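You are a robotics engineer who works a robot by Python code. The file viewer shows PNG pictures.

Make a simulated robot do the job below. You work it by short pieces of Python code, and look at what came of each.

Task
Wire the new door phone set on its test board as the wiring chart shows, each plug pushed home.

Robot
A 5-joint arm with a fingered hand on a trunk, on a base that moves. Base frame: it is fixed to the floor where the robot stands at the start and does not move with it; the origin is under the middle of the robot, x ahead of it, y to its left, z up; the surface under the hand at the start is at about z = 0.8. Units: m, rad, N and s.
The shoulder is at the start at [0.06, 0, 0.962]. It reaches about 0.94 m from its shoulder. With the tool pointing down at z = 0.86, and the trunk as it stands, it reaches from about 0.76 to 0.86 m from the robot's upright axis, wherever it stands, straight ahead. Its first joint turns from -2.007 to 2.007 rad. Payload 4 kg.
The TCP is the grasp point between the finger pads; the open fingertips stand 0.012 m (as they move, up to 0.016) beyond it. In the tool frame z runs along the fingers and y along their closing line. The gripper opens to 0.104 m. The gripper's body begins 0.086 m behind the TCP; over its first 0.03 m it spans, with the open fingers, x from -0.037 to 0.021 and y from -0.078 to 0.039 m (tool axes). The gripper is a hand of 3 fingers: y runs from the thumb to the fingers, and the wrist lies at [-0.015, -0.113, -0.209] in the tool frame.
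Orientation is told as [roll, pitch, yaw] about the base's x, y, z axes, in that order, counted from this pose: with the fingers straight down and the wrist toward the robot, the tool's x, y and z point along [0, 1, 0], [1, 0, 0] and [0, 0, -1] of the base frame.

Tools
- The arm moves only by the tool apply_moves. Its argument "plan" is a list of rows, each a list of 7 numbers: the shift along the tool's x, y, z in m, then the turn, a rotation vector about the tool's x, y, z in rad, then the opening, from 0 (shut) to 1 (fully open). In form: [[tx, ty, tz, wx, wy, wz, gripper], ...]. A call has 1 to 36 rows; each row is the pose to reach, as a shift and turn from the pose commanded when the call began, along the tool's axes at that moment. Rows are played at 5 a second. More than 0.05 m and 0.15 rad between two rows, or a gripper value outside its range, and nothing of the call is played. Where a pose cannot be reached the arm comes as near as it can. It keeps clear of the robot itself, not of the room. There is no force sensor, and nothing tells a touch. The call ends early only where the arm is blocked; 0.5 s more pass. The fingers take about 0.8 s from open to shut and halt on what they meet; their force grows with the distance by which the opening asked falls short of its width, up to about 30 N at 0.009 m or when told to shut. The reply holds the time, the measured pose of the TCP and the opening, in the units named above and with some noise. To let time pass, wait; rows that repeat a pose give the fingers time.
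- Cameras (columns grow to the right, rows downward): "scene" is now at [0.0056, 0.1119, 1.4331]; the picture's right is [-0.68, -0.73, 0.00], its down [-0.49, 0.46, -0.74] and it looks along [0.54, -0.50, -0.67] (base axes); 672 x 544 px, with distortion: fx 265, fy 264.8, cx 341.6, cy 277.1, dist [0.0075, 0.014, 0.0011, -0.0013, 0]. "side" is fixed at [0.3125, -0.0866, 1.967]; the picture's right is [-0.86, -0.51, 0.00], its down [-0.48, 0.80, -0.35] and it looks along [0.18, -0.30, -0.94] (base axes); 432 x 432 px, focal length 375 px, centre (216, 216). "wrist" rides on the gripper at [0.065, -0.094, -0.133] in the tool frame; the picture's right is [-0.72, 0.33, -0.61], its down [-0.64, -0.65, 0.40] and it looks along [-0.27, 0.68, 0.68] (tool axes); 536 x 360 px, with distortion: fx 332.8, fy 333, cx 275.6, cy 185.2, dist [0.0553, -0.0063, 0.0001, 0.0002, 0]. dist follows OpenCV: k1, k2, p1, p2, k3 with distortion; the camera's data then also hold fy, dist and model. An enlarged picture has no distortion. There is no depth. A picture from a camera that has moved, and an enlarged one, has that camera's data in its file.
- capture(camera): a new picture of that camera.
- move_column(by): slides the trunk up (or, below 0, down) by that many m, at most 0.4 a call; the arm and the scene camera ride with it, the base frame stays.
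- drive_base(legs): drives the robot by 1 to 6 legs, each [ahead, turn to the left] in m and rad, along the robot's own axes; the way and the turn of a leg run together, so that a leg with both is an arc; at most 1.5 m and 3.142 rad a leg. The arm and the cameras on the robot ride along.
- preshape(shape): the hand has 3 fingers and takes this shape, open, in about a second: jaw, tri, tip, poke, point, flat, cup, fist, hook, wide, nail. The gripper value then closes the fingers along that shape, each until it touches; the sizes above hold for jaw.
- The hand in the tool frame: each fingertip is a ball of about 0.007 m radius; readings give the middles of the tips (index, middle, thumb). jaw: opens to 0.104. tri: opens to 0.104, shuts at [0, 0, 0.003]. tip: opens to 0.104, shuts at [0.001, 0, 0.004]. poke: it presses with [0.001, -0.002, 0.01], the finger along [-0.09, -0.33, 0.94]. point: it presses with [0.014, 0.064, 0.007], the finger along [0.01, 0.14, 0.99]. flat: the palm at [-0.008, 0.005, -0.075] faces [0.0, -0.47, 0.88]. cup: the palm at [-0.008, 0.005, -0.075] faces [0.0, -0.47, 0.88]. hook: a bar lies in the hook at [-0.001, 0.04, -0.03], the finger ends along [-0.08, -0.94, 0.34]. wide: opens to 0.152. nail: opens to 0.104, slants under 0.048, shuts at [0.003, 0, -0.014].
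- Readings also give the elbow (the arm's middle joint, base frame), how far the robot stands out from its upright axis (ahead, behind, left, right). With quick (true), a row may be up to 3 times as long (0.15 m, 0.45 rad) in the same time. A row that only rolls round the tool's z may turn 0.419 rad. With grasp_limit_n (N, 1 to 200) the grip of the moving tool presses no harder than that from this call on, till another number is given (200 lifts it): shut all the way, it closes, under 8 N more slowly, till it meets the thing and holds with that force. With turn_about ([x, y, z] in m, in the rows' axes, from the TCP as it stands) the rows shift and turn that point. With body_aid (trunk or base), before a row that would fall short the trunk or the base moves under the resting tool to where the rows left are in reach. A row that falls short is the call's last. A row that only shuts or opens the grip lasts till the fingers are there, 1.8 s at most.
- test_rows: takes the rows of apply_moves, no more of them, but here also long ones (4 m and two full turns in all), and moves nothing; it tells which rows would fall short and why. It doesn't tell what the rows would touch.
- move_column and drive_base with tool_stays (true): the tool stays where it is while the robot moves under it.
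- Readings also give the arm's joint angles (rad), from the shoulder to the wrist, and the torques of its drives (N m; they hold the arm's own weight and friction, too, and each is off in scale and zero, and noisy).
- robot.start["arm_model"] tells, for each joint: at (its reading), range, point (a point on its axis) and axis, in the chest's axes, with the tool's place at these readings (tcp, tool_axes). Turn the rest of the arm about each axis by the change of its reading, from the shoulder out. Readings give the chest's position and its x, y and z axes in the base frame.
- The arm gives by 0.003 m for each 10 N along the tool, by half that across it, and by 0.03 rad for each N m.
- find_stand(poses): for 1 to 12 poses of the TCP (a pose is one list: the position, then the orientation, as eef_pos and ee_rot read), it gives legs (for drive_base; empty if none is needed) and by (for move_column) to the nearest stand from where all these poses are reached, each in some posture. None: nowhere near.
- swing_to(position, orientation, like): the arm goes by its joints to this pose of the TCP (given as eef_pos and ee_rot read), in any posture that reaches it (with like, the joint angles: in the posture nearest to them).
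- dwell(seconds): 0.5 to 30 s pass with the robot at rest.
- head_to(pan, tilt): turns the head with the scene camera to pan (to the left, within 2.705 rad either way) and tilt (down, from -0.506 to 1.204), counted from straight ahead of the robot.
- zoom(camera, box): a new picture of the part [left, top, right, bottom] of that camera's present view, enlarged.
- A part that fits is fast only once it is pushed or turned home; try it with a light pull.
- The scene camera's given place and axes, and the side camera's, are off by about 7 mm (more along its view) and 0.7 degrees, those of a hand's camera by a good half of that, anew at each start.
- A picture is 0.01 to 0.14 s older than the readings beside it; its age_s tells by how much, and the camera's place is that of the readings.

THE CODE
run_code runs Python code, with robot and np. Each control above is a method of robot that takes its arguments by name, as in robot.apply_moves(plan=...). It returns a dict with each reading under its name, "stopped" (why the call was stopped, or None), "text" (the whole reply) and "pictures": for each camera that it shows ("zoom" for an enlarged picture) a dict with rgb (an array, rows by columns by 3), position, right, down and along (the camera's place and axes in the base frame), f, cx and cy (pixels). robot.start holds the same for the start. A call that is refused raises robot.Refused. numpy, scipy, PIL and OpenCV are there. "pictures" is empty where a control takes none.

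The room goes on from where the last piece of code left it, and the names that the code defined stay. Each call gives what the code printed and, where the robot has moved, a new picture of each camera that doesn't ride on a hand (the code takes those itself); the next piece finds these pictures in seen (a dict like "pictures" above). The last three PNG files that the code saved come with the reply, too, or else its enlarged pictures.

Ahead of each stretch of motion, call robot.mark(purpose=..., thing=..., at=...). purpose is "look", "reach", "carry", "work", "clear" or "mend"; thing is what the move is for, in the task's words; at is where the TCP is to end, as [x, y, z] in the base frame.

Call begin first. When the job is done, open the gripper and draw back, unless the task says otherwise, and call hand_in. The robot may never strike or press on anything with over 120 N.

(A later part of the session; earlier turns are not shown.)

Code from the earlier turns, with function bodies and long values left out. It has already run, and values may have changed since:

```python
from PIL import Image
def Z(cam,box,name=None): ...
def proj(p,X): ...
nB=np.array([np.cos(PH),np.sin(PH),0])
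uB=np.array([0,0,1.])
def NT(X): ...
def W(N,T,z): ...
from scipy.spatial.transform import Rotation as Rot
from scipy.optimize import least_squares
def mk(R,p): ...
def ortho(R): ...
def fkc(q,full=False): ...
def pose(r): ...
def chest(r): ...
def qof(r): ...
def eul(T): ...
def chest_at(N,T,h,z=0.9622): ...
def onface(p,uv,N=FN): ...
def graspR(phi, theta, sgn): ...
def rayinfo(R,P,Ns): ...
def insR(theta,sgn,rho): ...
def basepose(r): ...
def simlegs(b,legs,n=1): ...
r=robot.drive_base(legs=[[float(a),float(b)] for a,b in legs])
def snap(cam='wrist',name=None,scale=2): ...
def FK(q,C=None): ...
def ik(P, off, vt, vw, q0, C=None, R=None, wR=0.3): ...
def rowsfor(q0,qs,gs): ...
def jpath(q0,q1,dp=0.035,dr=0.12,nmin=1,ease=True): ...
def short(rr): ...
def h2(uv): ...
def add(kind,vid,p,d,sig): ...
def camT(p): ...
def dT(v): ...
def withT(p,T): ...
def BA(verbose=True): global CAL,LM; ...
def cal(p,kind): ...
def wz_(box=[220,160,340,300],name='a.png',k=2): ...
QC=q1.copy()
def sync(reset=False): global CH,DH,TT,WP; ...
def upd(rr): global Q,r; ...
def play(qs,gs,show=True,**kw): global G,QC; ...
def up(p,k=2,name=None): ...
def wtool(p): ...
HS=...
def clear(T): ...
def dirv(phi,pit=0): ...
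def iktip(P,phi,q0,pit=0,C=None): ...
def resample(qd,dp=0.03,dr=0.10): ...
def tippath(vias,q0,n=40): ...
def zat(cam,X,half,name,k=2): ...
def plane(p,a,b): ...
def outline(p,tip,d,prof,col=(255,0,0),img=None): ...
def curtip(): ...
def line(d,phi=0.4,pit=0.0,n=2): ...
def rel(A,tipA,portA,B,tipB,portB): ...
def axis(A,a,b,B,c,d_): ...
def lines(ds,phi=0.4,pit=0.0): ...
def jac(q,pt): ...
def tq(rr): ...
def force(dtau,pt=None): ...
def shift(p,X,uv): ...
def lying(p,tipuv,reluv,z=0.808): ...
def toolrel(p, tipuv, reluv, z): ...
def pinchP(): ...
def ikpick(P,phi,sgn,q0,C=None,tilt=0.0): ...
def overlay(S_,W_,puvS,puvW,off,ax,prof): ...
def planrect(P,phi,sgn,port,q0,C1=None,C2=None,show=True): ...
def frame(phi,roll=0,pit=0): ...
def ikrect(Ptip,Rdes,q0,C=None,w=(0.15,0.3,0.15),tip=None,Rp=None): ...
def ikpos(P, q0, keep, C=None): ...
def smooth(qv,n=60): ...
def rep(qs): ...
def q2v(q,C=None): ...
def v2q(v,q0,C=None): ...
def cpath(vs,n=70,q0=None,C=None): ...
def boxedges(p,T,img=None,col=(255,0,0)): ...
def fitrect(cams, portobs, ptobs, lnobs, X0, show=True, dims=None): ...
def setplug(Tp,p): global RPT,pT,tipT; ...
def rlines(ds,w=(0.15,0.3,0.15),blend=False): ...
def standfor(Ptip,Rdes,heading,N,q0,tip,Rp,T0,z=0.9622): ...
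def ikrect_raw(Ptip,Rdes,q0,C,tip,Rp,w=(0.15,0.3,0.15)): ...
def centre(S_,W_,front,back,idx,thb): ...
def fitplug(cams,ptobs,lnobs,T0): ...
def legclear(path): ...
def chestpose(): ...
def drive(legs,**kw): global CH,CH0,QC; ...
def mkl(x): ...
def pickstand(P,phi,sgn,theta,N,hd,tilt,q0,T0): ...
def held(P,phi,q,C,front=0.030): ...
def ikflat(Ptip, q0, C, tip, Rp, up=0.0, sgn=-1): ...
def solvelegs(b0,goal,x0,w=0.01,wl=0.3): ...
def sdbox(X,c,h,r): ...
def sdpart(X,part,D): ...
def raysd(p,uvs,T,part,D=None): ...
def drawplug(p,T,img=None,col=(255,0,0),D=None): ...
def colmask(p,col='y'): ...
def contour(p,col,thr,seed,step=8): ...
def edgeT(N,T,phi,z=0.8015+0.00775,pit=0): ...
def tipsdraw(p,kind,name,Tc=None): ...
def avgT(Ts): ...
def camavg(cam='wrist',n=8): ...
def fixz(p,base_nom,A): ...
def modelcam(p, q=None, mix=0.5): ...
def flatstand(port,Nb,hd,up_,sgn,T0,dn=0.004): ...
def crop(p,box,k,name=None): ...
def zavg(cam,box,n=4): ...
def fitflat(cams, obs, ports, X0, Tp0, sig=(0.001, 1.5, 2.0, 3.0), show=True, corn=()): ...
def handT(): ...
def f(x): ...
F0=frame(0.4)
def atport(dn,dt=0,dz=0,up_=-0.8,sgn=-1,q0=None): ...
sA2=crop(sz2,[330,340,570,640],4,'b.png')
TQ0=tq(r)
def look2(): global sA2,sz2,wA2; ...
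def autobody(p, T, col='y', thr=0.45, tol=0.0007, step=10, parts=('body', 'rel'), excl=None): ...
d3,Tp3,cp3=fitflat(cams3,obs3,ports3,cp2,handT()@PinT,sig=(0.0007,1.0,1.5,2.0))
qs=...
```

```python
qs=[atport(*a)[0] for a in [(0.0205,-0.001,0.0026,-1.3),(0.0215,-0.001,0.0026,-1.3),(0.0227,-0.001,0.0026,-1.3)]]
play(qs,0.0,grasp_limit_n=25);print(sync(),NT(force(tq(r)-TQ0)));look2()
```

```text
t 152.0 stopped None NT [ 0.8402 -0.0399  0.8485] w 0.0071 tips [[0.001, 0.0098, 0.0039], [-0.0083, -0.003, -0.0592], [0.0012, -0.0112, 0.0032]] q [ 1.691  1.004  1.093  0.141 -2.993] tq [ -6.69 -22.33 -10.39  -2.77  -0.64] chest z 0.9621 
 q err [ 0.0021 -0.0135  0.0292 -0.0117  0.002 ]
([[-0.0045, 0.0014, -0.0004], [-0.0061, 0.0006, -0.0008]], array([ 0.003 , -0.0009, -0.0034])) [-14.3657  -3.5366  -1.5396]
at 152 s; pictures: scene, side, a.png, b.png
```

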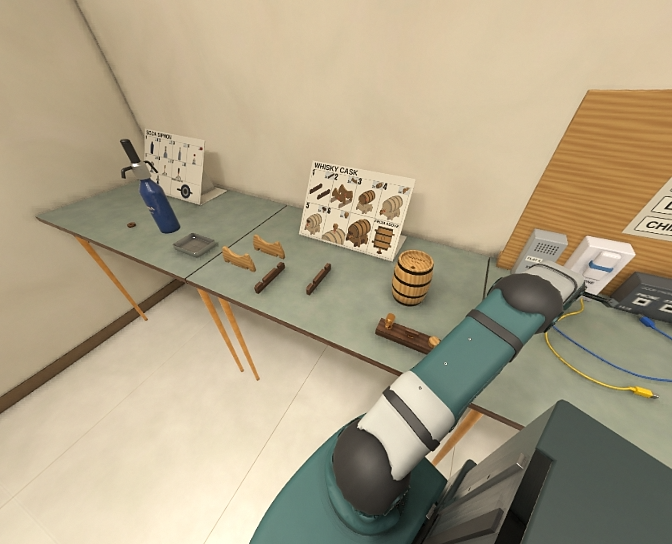

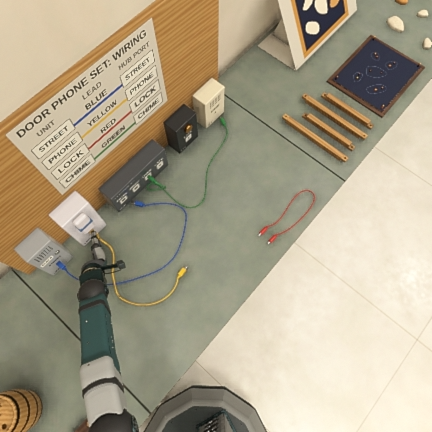

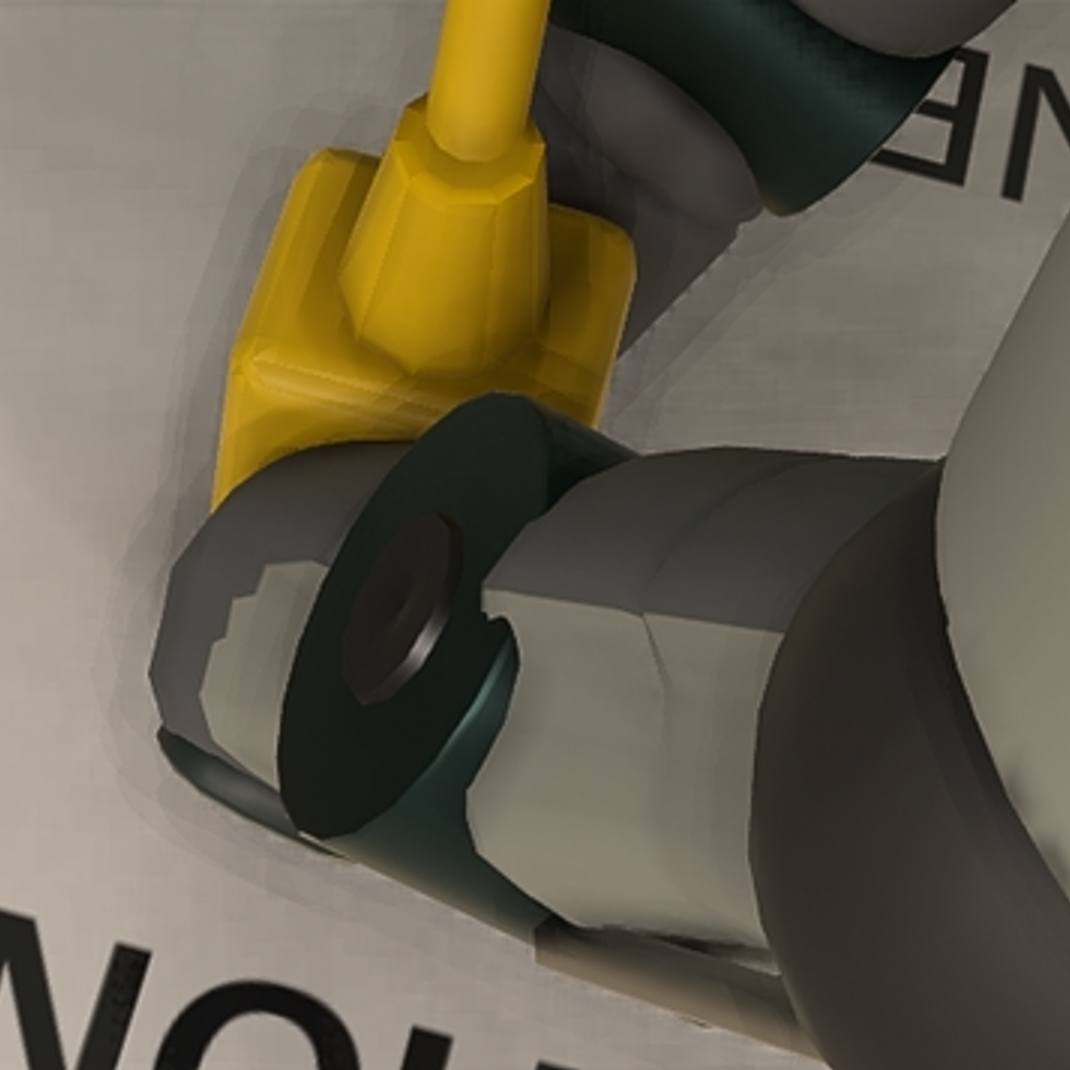

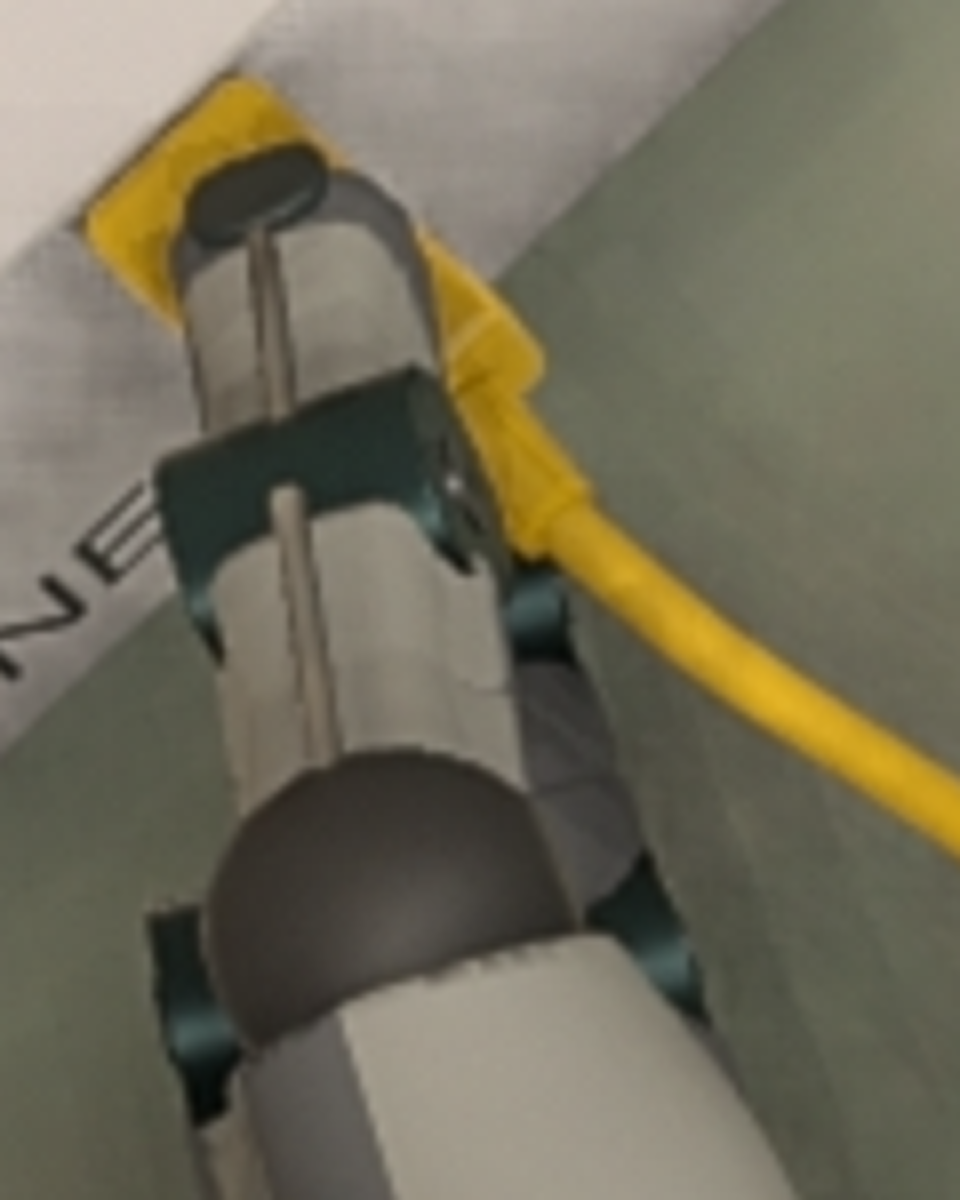

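```python
def ymask_front(p,dirv_=(-0.69,-0.72),box=(60,50,300,300),col='y',thr=0.42):
    m=colmask(p,col)>thr;ys,xs=np.nonzero(m[box[1]:box[3],box[0]:box[2]]);s_=(xs+box[0])*dirv_[0]+(ys+box[1])*dirv_[1];return np.sort(s_)[-400:].mean()
e0=ymask_front(sA2)
qs=[atport(*a)[0] for a in [(0.0235,-0.001,0.0026,-1.3),(0.0245,-0.001,0.0026,-1.3)]]
play(qs,0.0,grasp_limit_n=28);print(sync(),NT(force(tq(r)-TQ0)));look2();print('moved mm',(ymask_front(sA2)-e0)*1.24/sA2['f']*1000/0.9)
Image.fromarray(drawplug(withT(cal(sA2,'side'),camT(cal(sA2,'side'))@dT([-0.0006,0.0013,0,0,0,0])),mk(F0,cp3+F0@[0.0132,0,0]))).save('c.png')
```

```text
t 152.7 stopped None NT [ 0.8405 -0.04    0.8484] w 0.007 tips [[0.0016, 0.0075, 0.0045], [-0.0083, -0.003, -0.0592], [0.0012, -0.0112, 0.0032]] q [ 1.691  1.007  1.087  0.145 -2.993] tq [ -7.96 -22.81 -11.17  -3.23  -0.76] chest z 0.962 
 q err [ 0.003  -0.0162  0.0343 -0.0131  0.002 ]
([[-0.006, 0.0016, -0.0004], [-0.0076, 0.0007, -0.0009]], array([ 0.0033, -0.0009, -0.0045])) [-17.9742  -3.9485  -1.6057]
moved mm 0.12690632171144955
at 153 s; pictures: scene, side, a.png, b.png, c.png
```

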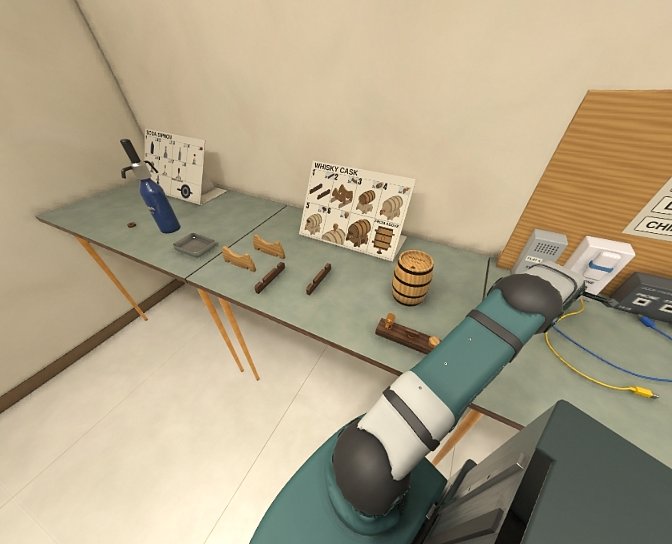

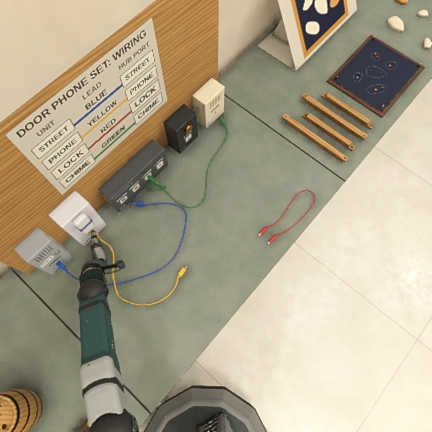

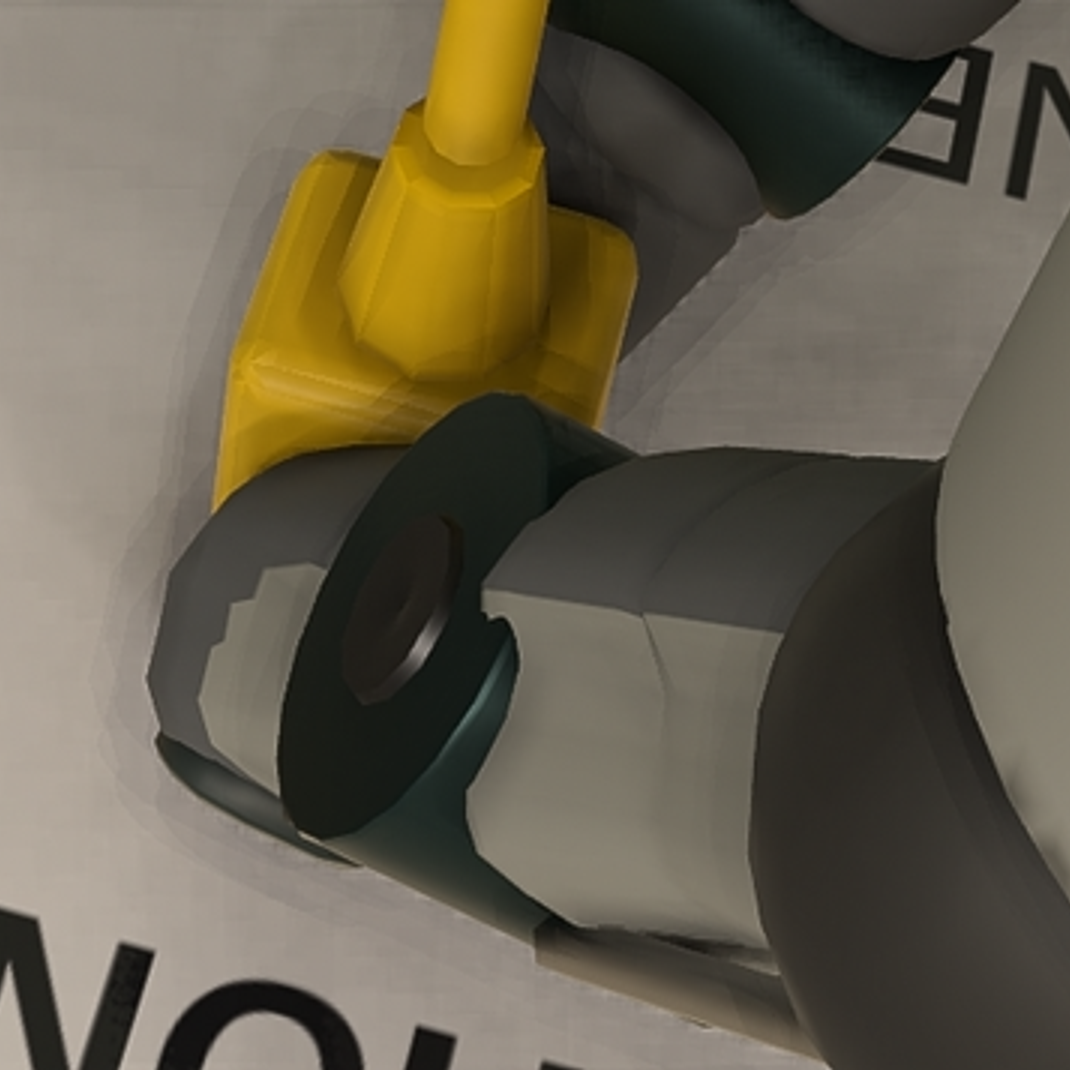

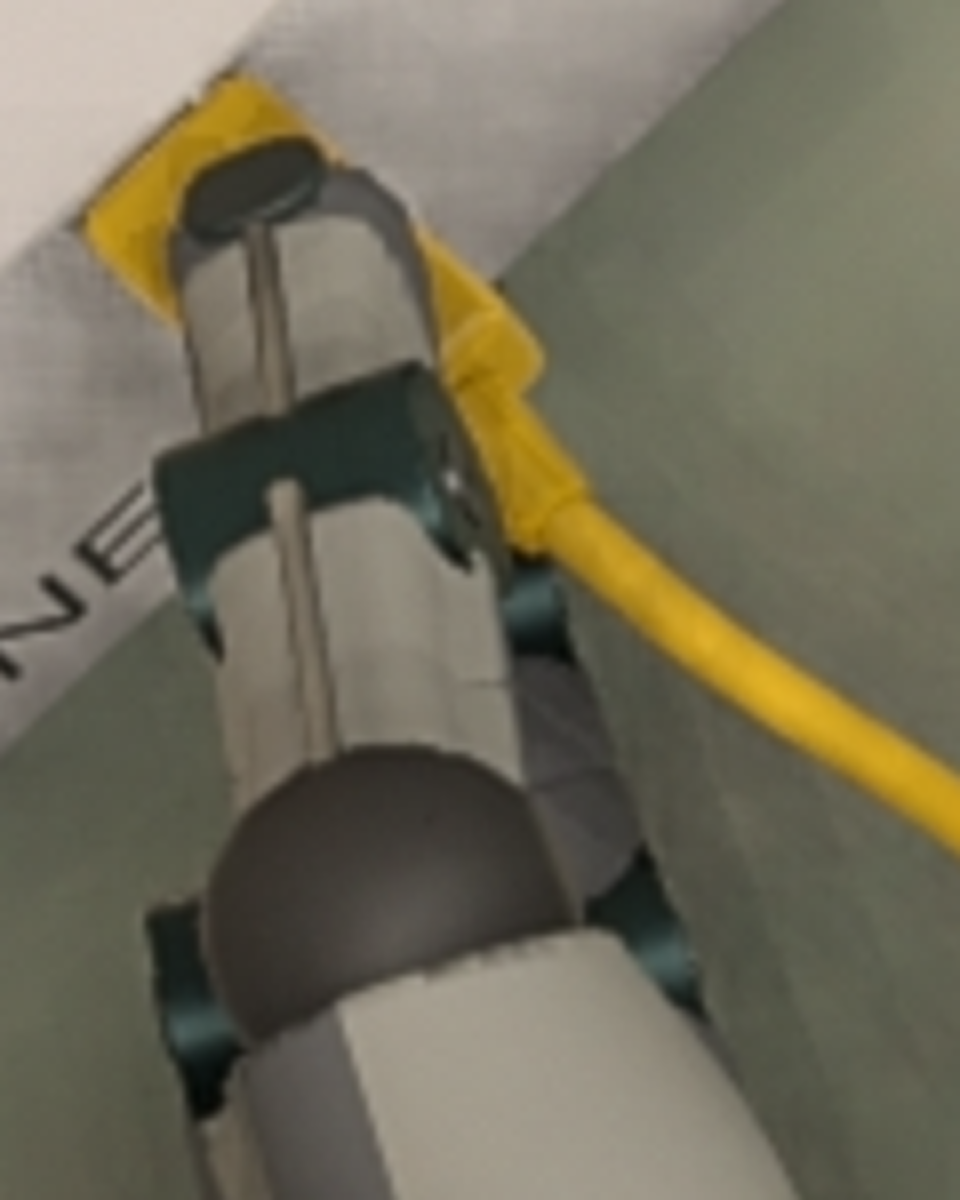

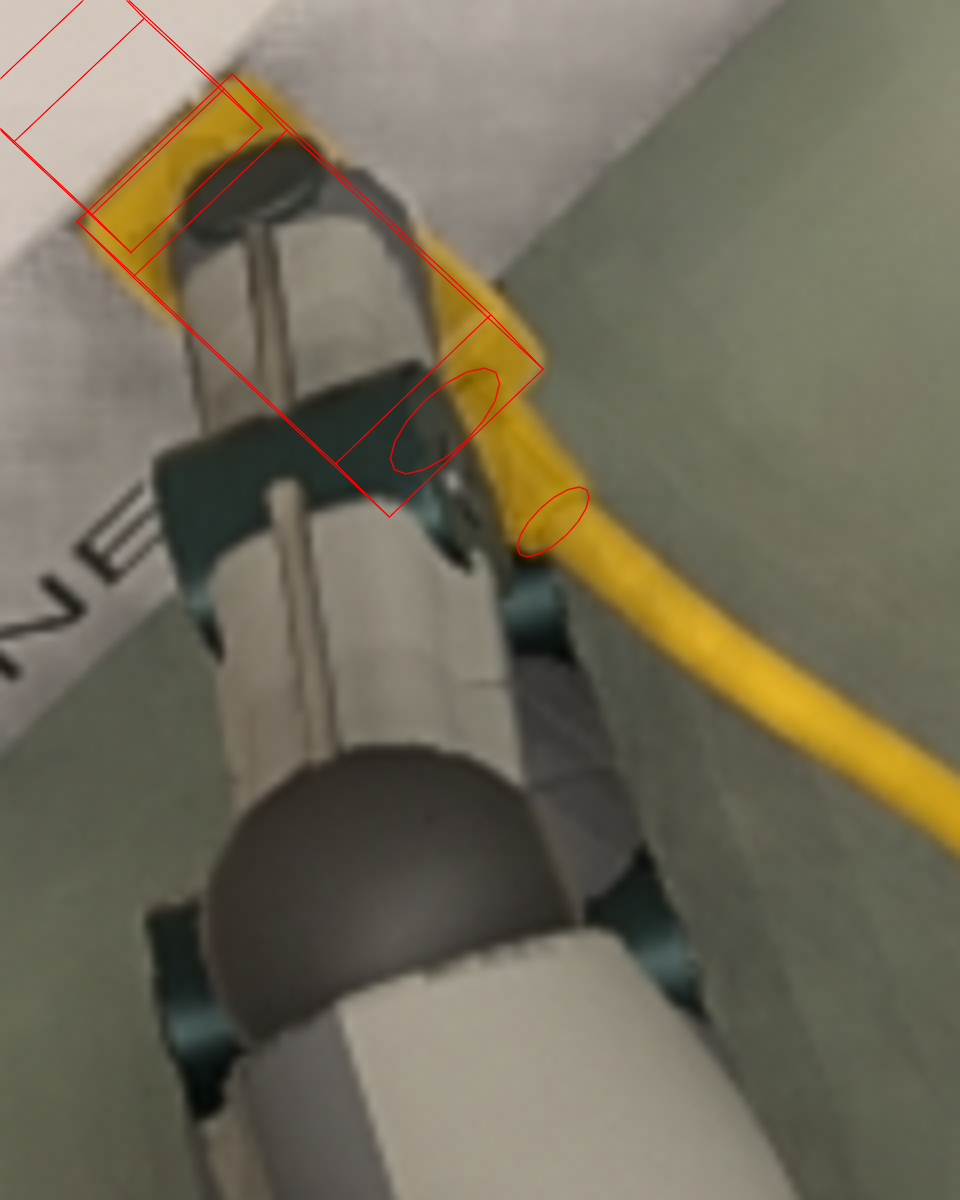

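```python
e0=ymask_front(sA2)
qs=[atport(*a)[0] for a in [(0.0215,-0.001,0.0025,-1.3),(0.0185,-0.0008,0.0023,-1.3),(0.0165,-0.0007,0.0022,-1.3),(0.0145,-0.0007,0.0022,-1.3)]]
play(qs,0.0,grasp_limit_n=6);print(sync(),NT(force(tq(r)-TQ0)));look2();print('moved mm',(ymask_front(sA2)-e0)*1.24/sA2['f']*1000/0.9)
s1_=zat('side',W(0.575,-0.17,0.809),36,'a.png');c1_=Z('scene',[560,348,672,438],None);c1_=up(c1_,2,'c.png')
```

```text
t 153.9 stopped None NT [ 0.8393 -0.0387  0.8479] w 0.0087 tips [[0.0012, 0.0092, 0.0035], [-0.0083, -0.003, -0.0592], [0.0, -0.0132, 0.0034]] q [ 1.693  0.993  1.114  0.129 -2.995] tq [ -1.4  -19.91  -6.15  -0.85  -0.31] chest z 0.9633 
 q err [-0.      0.0005  0.0003  0.0011  0.    ]
([[0.002, 0.0002, 0.0006], [0.0011, 0.0, -0.001]], array([ 0.0009, -0.0022, -0.0009])) [ 1.134  -2.0273 -0.6373]
moved mm 0.3212099341179937
at 154 s; pictures: scene, side, b.png, a.png, c.png
```

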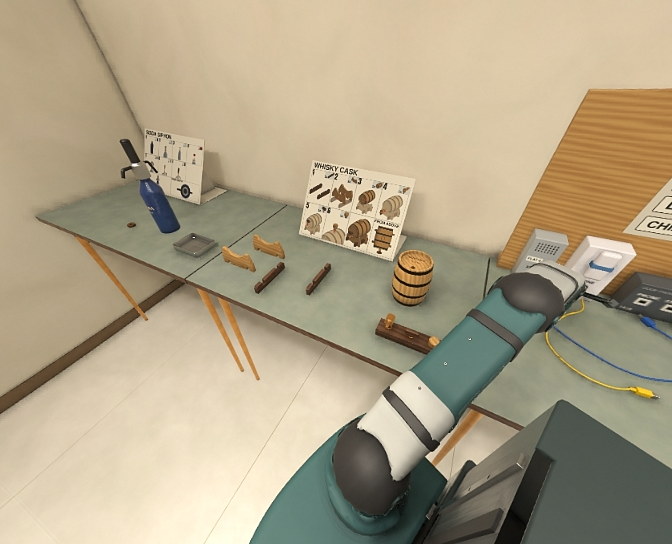

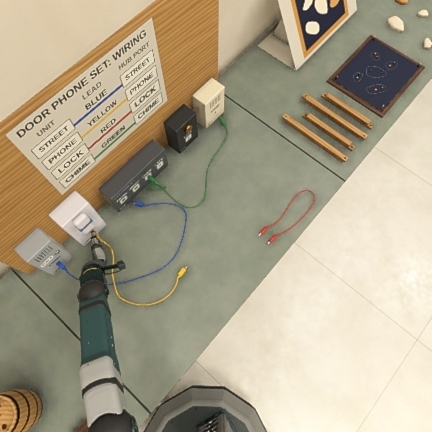

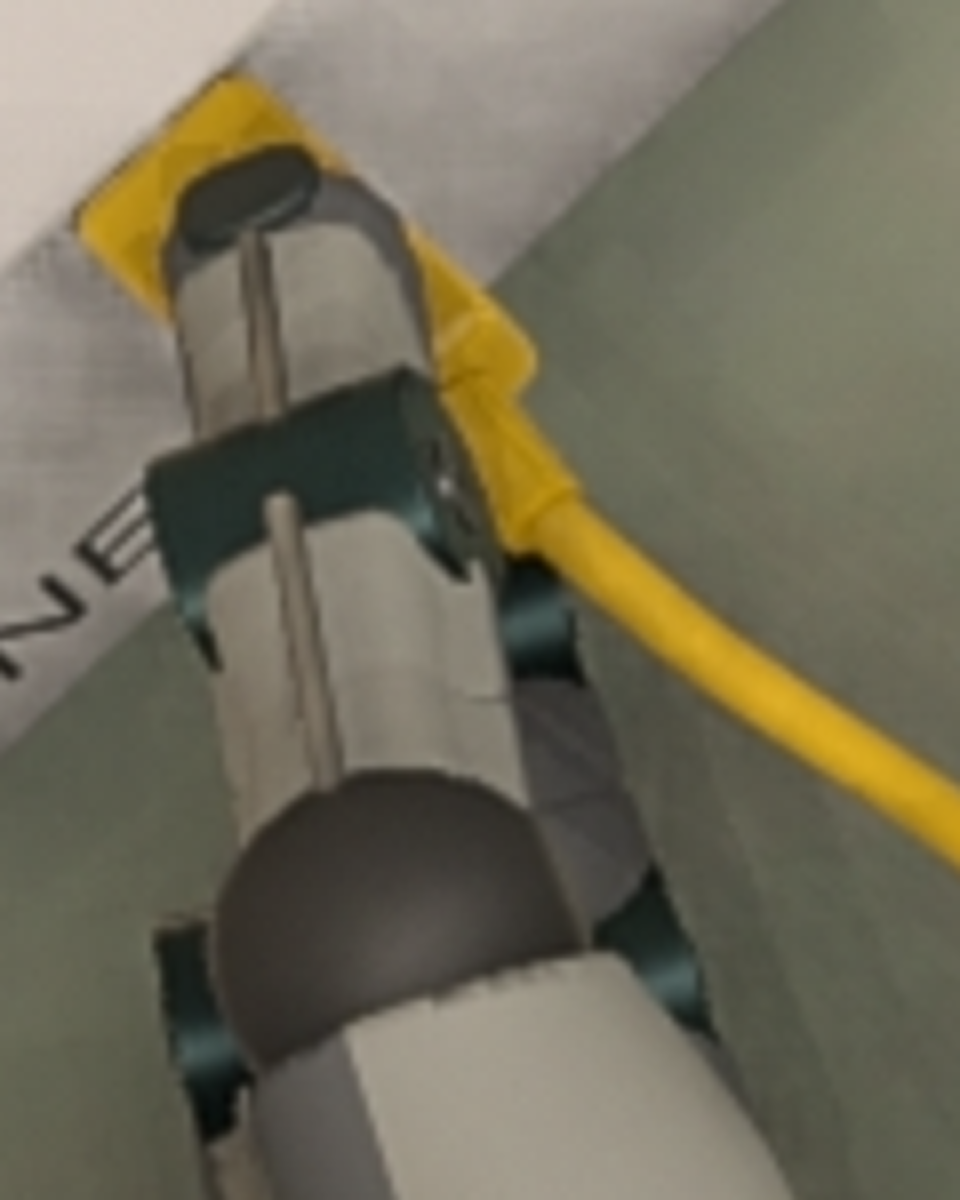

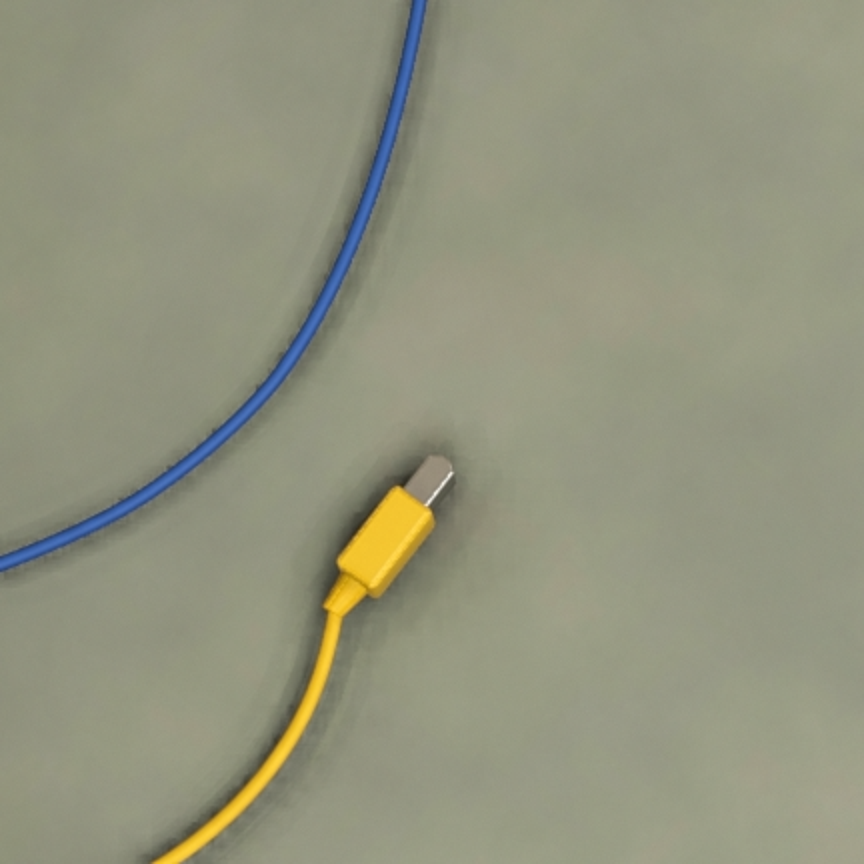

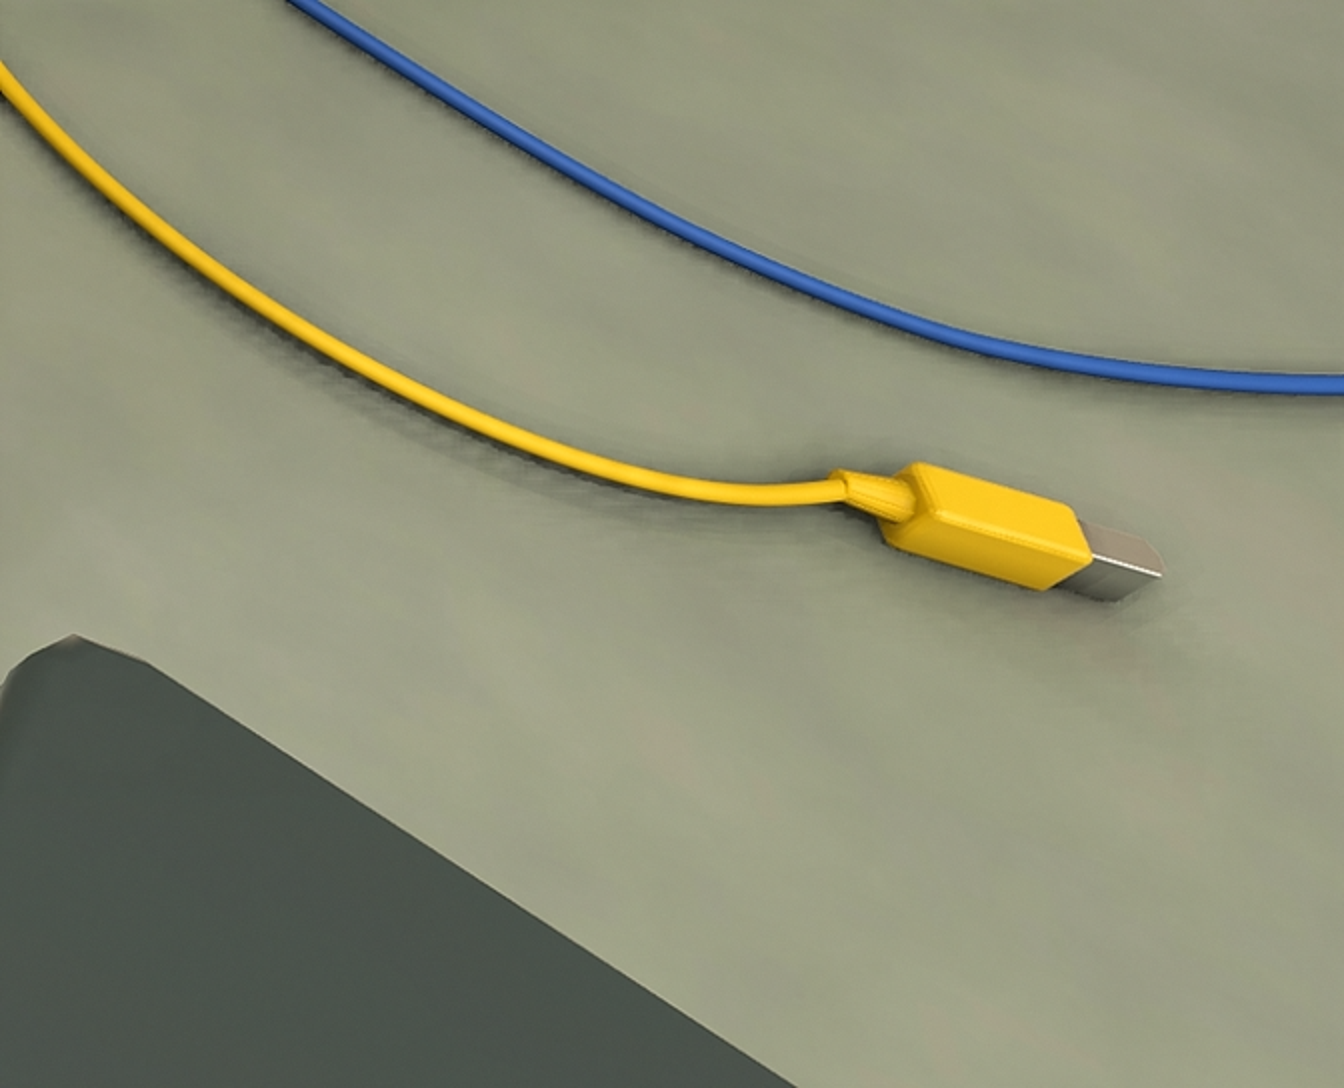

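```python
def fitlying(views,x0,col='y',thr=0.42,z=0.8087,iters=2):
    # views: calibrated pictures; first has no offset
    x=np.r_[x0,np.zeros(2*len(views)-2)]
    def un(x): return edgeT(x[0],x[1],x[2]*1000,z),[views[0]]+[withT(c,camT(c)@dT(np.r_[x[3+2*i:5+2*i],0,0,0,0])) for i,c in enumerate(views[1:])]
    for it,tol in enumerate((0.005,0.002,0.0008,0.0005)):
        T,cs=un(x);pts=[autobody(c,T,col,thr,tol,6) for c in cs]
        def f(x):
            T,cs=un(x);return np.concatenate([raysd(c,u,T,'all')/3e-4 for c,u in zip(cs,pts)]+[x[3:]/0.004])
        s=least_squares(f,x,x_scale=0.001,loss='soft_l1');x=s.x
    print('tip',x[:2].round(4),'phi',round(x[2]*1000,1),'off',(x[3:]*1000).round(1),'rms',np.sqrt(np.mean(s.fun**2)).round(2),[len(u) for u in pts]);return un(x)
sv=cal(s1_,'side');cv_=cal(c1_,'scene')
a,ph=lying(sv,(441,457),(333,610),0.8087)
T1,cs=fitlying([sv],[a[0],a[1],ph/1000])
a2,ph2_=lying(cv_,(1150,572),(838,487),0.8087)
T1b,cs2=fitlying([cv_],[a2[0],a2[1],ph2_/1000])
Image.fromarray(drawplug(cs[0],T1)).save('a.png');Image.fromarray(drawplug(cs2[0],T1b)).save('b.png')
```

```text
tip [ 0.5687 -0.1673  0.8087] rel [ 0.5618 -0.1194  0.8087] phi -81.9 len 0.0484
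tip [ 0.5669 -0.1672] phi -83.9 off [] rms 0.65 [46]
tip [ 0.5696 -0.1646  0.8087] rel [ 0.5634 -0.1145  0.8087] phi -82.9 len 0.0505
tip [ 0.5684 -0.1631] phi -84.7 off [] rms 0.38 [95]
at 154 s; pictures: a.png, b.png
```

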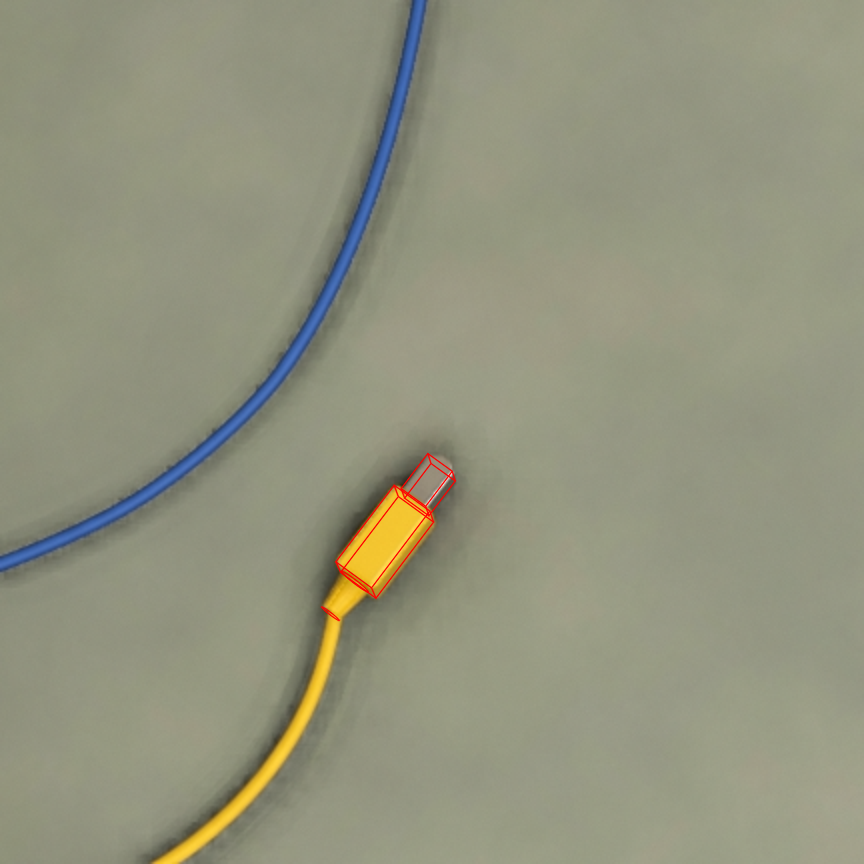

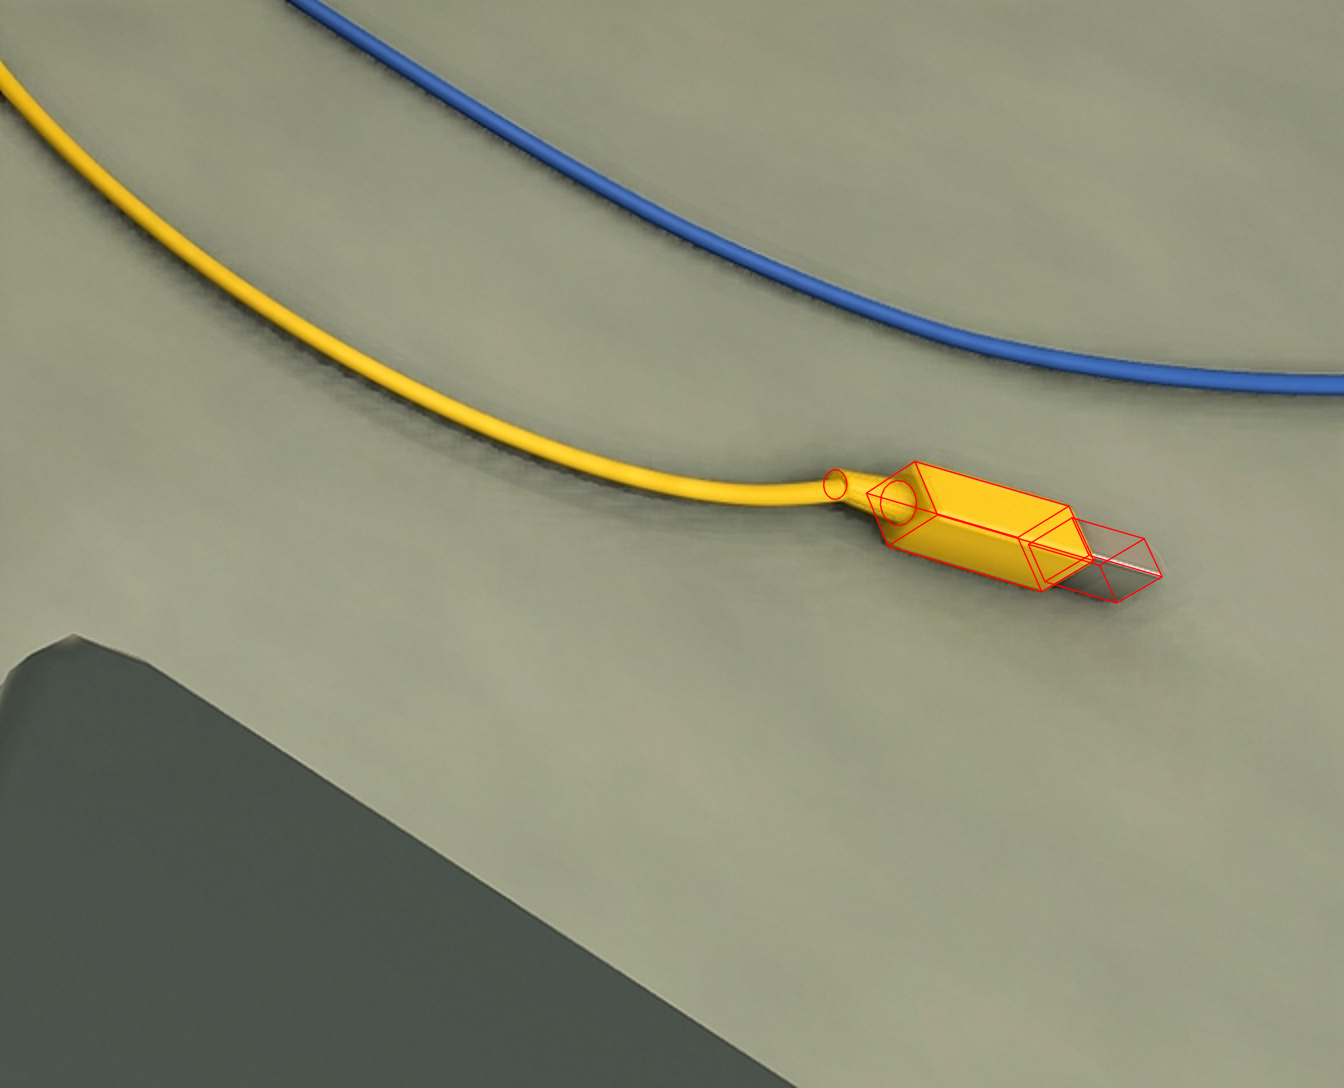

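```python
ph1=-84.3;P1=W(0.5675,-0.1660,0.8092)-dirv(ph1)*0.0302
TILT=np.radians(-4.5)
def both(Nb,Tb,hd,P,phi,sgn,port,q0,up_=-1.0):
    C=chest_at(Nb,Tb,hd);qp,th,e=ikpick(P,phi,sgn,q0,C,TILT);tip,Rp=held(P,phi,qp,C);Rp=Rp@Rot.from_rotvec([-sgn*np.pi/2,0,0]).as_matrix();tip=tip+[0,-0.003,0]
    Pt=LM[port].copy();Pt[2]=0.852;q,err,e2=ikflat(Pt+0.006*nB,np.array([np.radians(hd-sgn*30),1,1.1,0.1]),C,tip,Rp,up_,sgn)
    return qp,th,e,q,err,e2,C
for Tb in (0.17,0.18,0.19,0.2,0.21):
    qp,th,e,q,err,e2,C=both(0.08,Tb,66,P1,ph1,-1,'hP',np.array([1.86,0.5,2.1,-0.7,-1.1]));print(Tb,qp.round(2),round(th,1),q.round(2),err.round(1),round(e,4),round(e2,4),clear(FK(qp,C))[:2],[round(NT(FK(qp,C)@np.r_[HS[14,:3],1])[2] if False else (FK(qp,C)@np.r_[HS[14,:3],1])[2]-0.8015,3)])
```

```text
0.17 [ 1.78  0.47  2.15 -0.51 -0.98] 45.7 [ 1.64  1.    1.11  0.12 -3.  ] [ 1.3 -3.8 10.7] 0.0 0.0 (np.float64(-0.0024), 1) [np.float64(0.052)]
0.18 [ 1.79  0.48  2.14 -0.53 -1.  ] 47.1 [ 1.65  1.01  1.08  0.13 -3.  ] [ 1.4 -3.7  8.7] 0.0 0.0 (np.float64(-0.0024), 1) [np.float64(0.049)]
0.19 [ 1.8   0.5   2.12 -0.55 -1.02] 48.6 [ 1.66  1.03  1.05  0.15 -3.  ] [ 1.4 -3.6  6.8] 0.0 0.0 (np.float64(-0.0024), 1) [np.float64(0.045)]
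0.2 [ 1.82  0.52  2.11 -0.57 -1.04] 50.1 [ 1.67  1.04  1.02  0.16 -3.  ] [ 1.4 -3.4  4.8] 0.0 0.0 (np.float64(-0.0025), 1) [np.float64(0.041)]
0.21 [ 1.83  0.53  2.1  -0.59 -1.06] 51.6 [ 1.68  1.06  0.99  0.18 -3.  ] [ 1.4 -3.3  2.7] 0.0 0.0 (np.float64(-0.0025), 1) [np.float64(0.037)]
at 154 s; pictures: none, as the robot has not moved
```

```python
Tb=0.219;qp,th,e,qi,err,e2,Cp=both(0.072,Tb,66,P1,ph1,-1,'hP',np.array([1.86,0.5,2.1,-0.7,-1.1]));print(qp,th,qi,err,e2)
L,path=solvelegs(chestpose(),np.array([0.072,Tb,np.radians(66)]),[[-0.045,0.5],[-0.045,-0.55]])
vpre=q2v(qp,Cp);vpre[2]+=0.055;qpre=v2q(vpre,qp,Cp)
qpull=[atport(0.0135,-0.0007,0.0022,-1.3)[0],atport(0.0127,-0.0007,0.0022,-1.3)[0]]
v0=q2v(qpull[-1]);az=FK(QC)[:3,2].copy();az[2]=0;az/=np.linalg.norm(az)
v1=v0.copy();v1[:3]+=-az*0.04+uB*0.006
v3=q2v(qpre);v2=0.6*v0+0.4*v3;v2[:3]=v0[:3]-az*0.12+uB*0.06
qd=cpath([v1,v2,v3],q0=qpull[-1]);qs=resample(qd,0.035,0.115);rep(qs)
print(np.array([NT(FK(qs[-1],chest_at(b[0],b[1],np.degrees(b[2])))[:3,3]) for b in path[::4]]).round(3).tolist())
```

```text
[ 1.8298  0.5556  2.0571 -0.5817 -1.0664] 51.97486371168497 [ 1.6823  1.1081  0.8955  0.2252 -2.995 ] [ 1.4288 -3.2673  2.0975] 1.1102230246251565e-16
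legs [[-0.046, 0.424], [-0.045, -0.485]] end [0.072 0.219 1.152] N range 0.072 0.085 legclear 0.033 head [66.  93.8]
20 rows; min table 0.009 min board 0.0132
[[0.818, -0.03, 0.85], [0.769, 0.007, 0.876], [0.748, 0.024, 0.901], [0.717, 0.024, 0.909], [0.676, 0.014, 0.904], [0.635, 0.002, 0.89], [0.603, -0.01, 0.872], [0.595, -0.013, 0.867]]
[[0.607, -0.002, 0.867], [0.635, 0.047, 0.867], [0.657, 0.099, 0.867], [0.673, 0.153, 0.867], [0.673, 0.136, 0.867], [0.652, 0.049, 0.867], [0.619, -0.035, 0.867], [0.576, -0.114, 0.867]]
at 154 s; pictures: none, as the robot has not moved
```

```python
play(qpull,0.0);print(NT(force(tq(r)-TQ0)));look2();print('moved mm',(ymask_front(sA2)-e0)*1.24/sA2['f']*1000/0.9)
assert (ymask_front(sA2)-e0)*1.24/sA2['f']*1000/0.9>-0.3
robot.mark(purpose='clear',thing='yellow plug in the PHONE unit',at=FK(qs[3])[:3,3].tolist())
play([qpull[-1]]+qs[:3],0.24,grasp_limit_n=10)
robot.mark(purpose='reach',thing='second yellow plug',at=P1.tolist())
play(qs[3:],0.22)
L,path=solvelegs(chestpose(),np.array([0.078,0.222,np.radians(66)]),[[-0.045,0.5],[-0.045,-0.55]])
drive(L)
uv=proj(cal(WP,'wrist'),(T1@[-0.025,0,0,1])[:3]);print(uv)
wy=wz_([int(uv[0]-70),int(uv[1]-50),int(uv[0]+80),int(uv[1]+50)],'a.png');cU=up(zat('side',LM['uP']-0.02*nB,36,None,2),1,'b.png')
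```

```text
t 155.2 stopped None NT [ 0.8371 -0.0386  0.8476] w 0.0055 tips [[0.0012, 0.0092, 0.0035], [-0.0083, -0.003, -0.0592], [-0.0011, -0.0141, 0.0024]] q [ 1.695  0.99   1.121  0.124 -2.995] tq [  1.14 -20.34  -5.98  -0.59  -0.21] chest z 0.9632 
 q err [ 0.001   0.0029 -0.003   0.0011  0.    ]
[ 5.039  -0.1316 -1.6368]
moved mm 0.3518049078392174
t 157.3 stopped None NT [ 0.7846 -0.0043  0.8648] w 0.0223 tips [[0.0003, 0.0204, 0.0033], [-0.0088, -0.0041, -0.047], [-0.0006, -0.0212, 0.0026]] q [ 1.682  0.777  1.475 -0.026 -2.937] tq [  0.19 -18.07  -5.54  -0.73  -0.23] chest z 0.9632 
 q err [-0.0003 -0.0003  0.0014 -0.0032  0.001 ]
t 161.1 stopped None NT [ 0.5994 -0.0137  0.867 ] w 0.0212 tips [[0.0003, 0.0185, 0.0036], [-0.0088, -0.0041, -0.047], [0.0003, -0.0204, 0.0033]] q [ 1.831  0.429  2.054 -0.457 -1.065] tq [  0.3  -12.32  -4.63  -0.94  -0.24] chest z 0.9632 
 q err [ 0.0012  0.0013  0.001  -0.0074  0.0014]
legs [[-0.044, 0.55], [-0.043, -0.611]] end [0.078 0.222 1.152] N range 0.078 0.085 legclear 0.031 head [ 66. 101.]
t 164.9 stopped None NT [ 0.5722 -0.1297  0.8666] w 0.0212 tips [[0.0003, 0.0185, 0.0036], [-0.0088, -0.0041, -0.047], [0.0003, -0.0204, 0.0033]] q [ 1.829  0.429  2.053 -0.456 -1.066] tq [ -0.01 -13.28  -4.58  -0.88  -0.2 ] chest z 0.9607 base [0.0749 0.2194] 66.0 q-QC [-0.0008  0.0013  0.     -0.0064  0.0004]
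([[0.0001, -0.0008, 0.0008], [0.001, -0.0005, 0.0012]], array([-0.0041, -0.0014, -0.0009]))
[163.2487 251.9363]
at 165 s; pictures: scene, side, a.png, b.png
```

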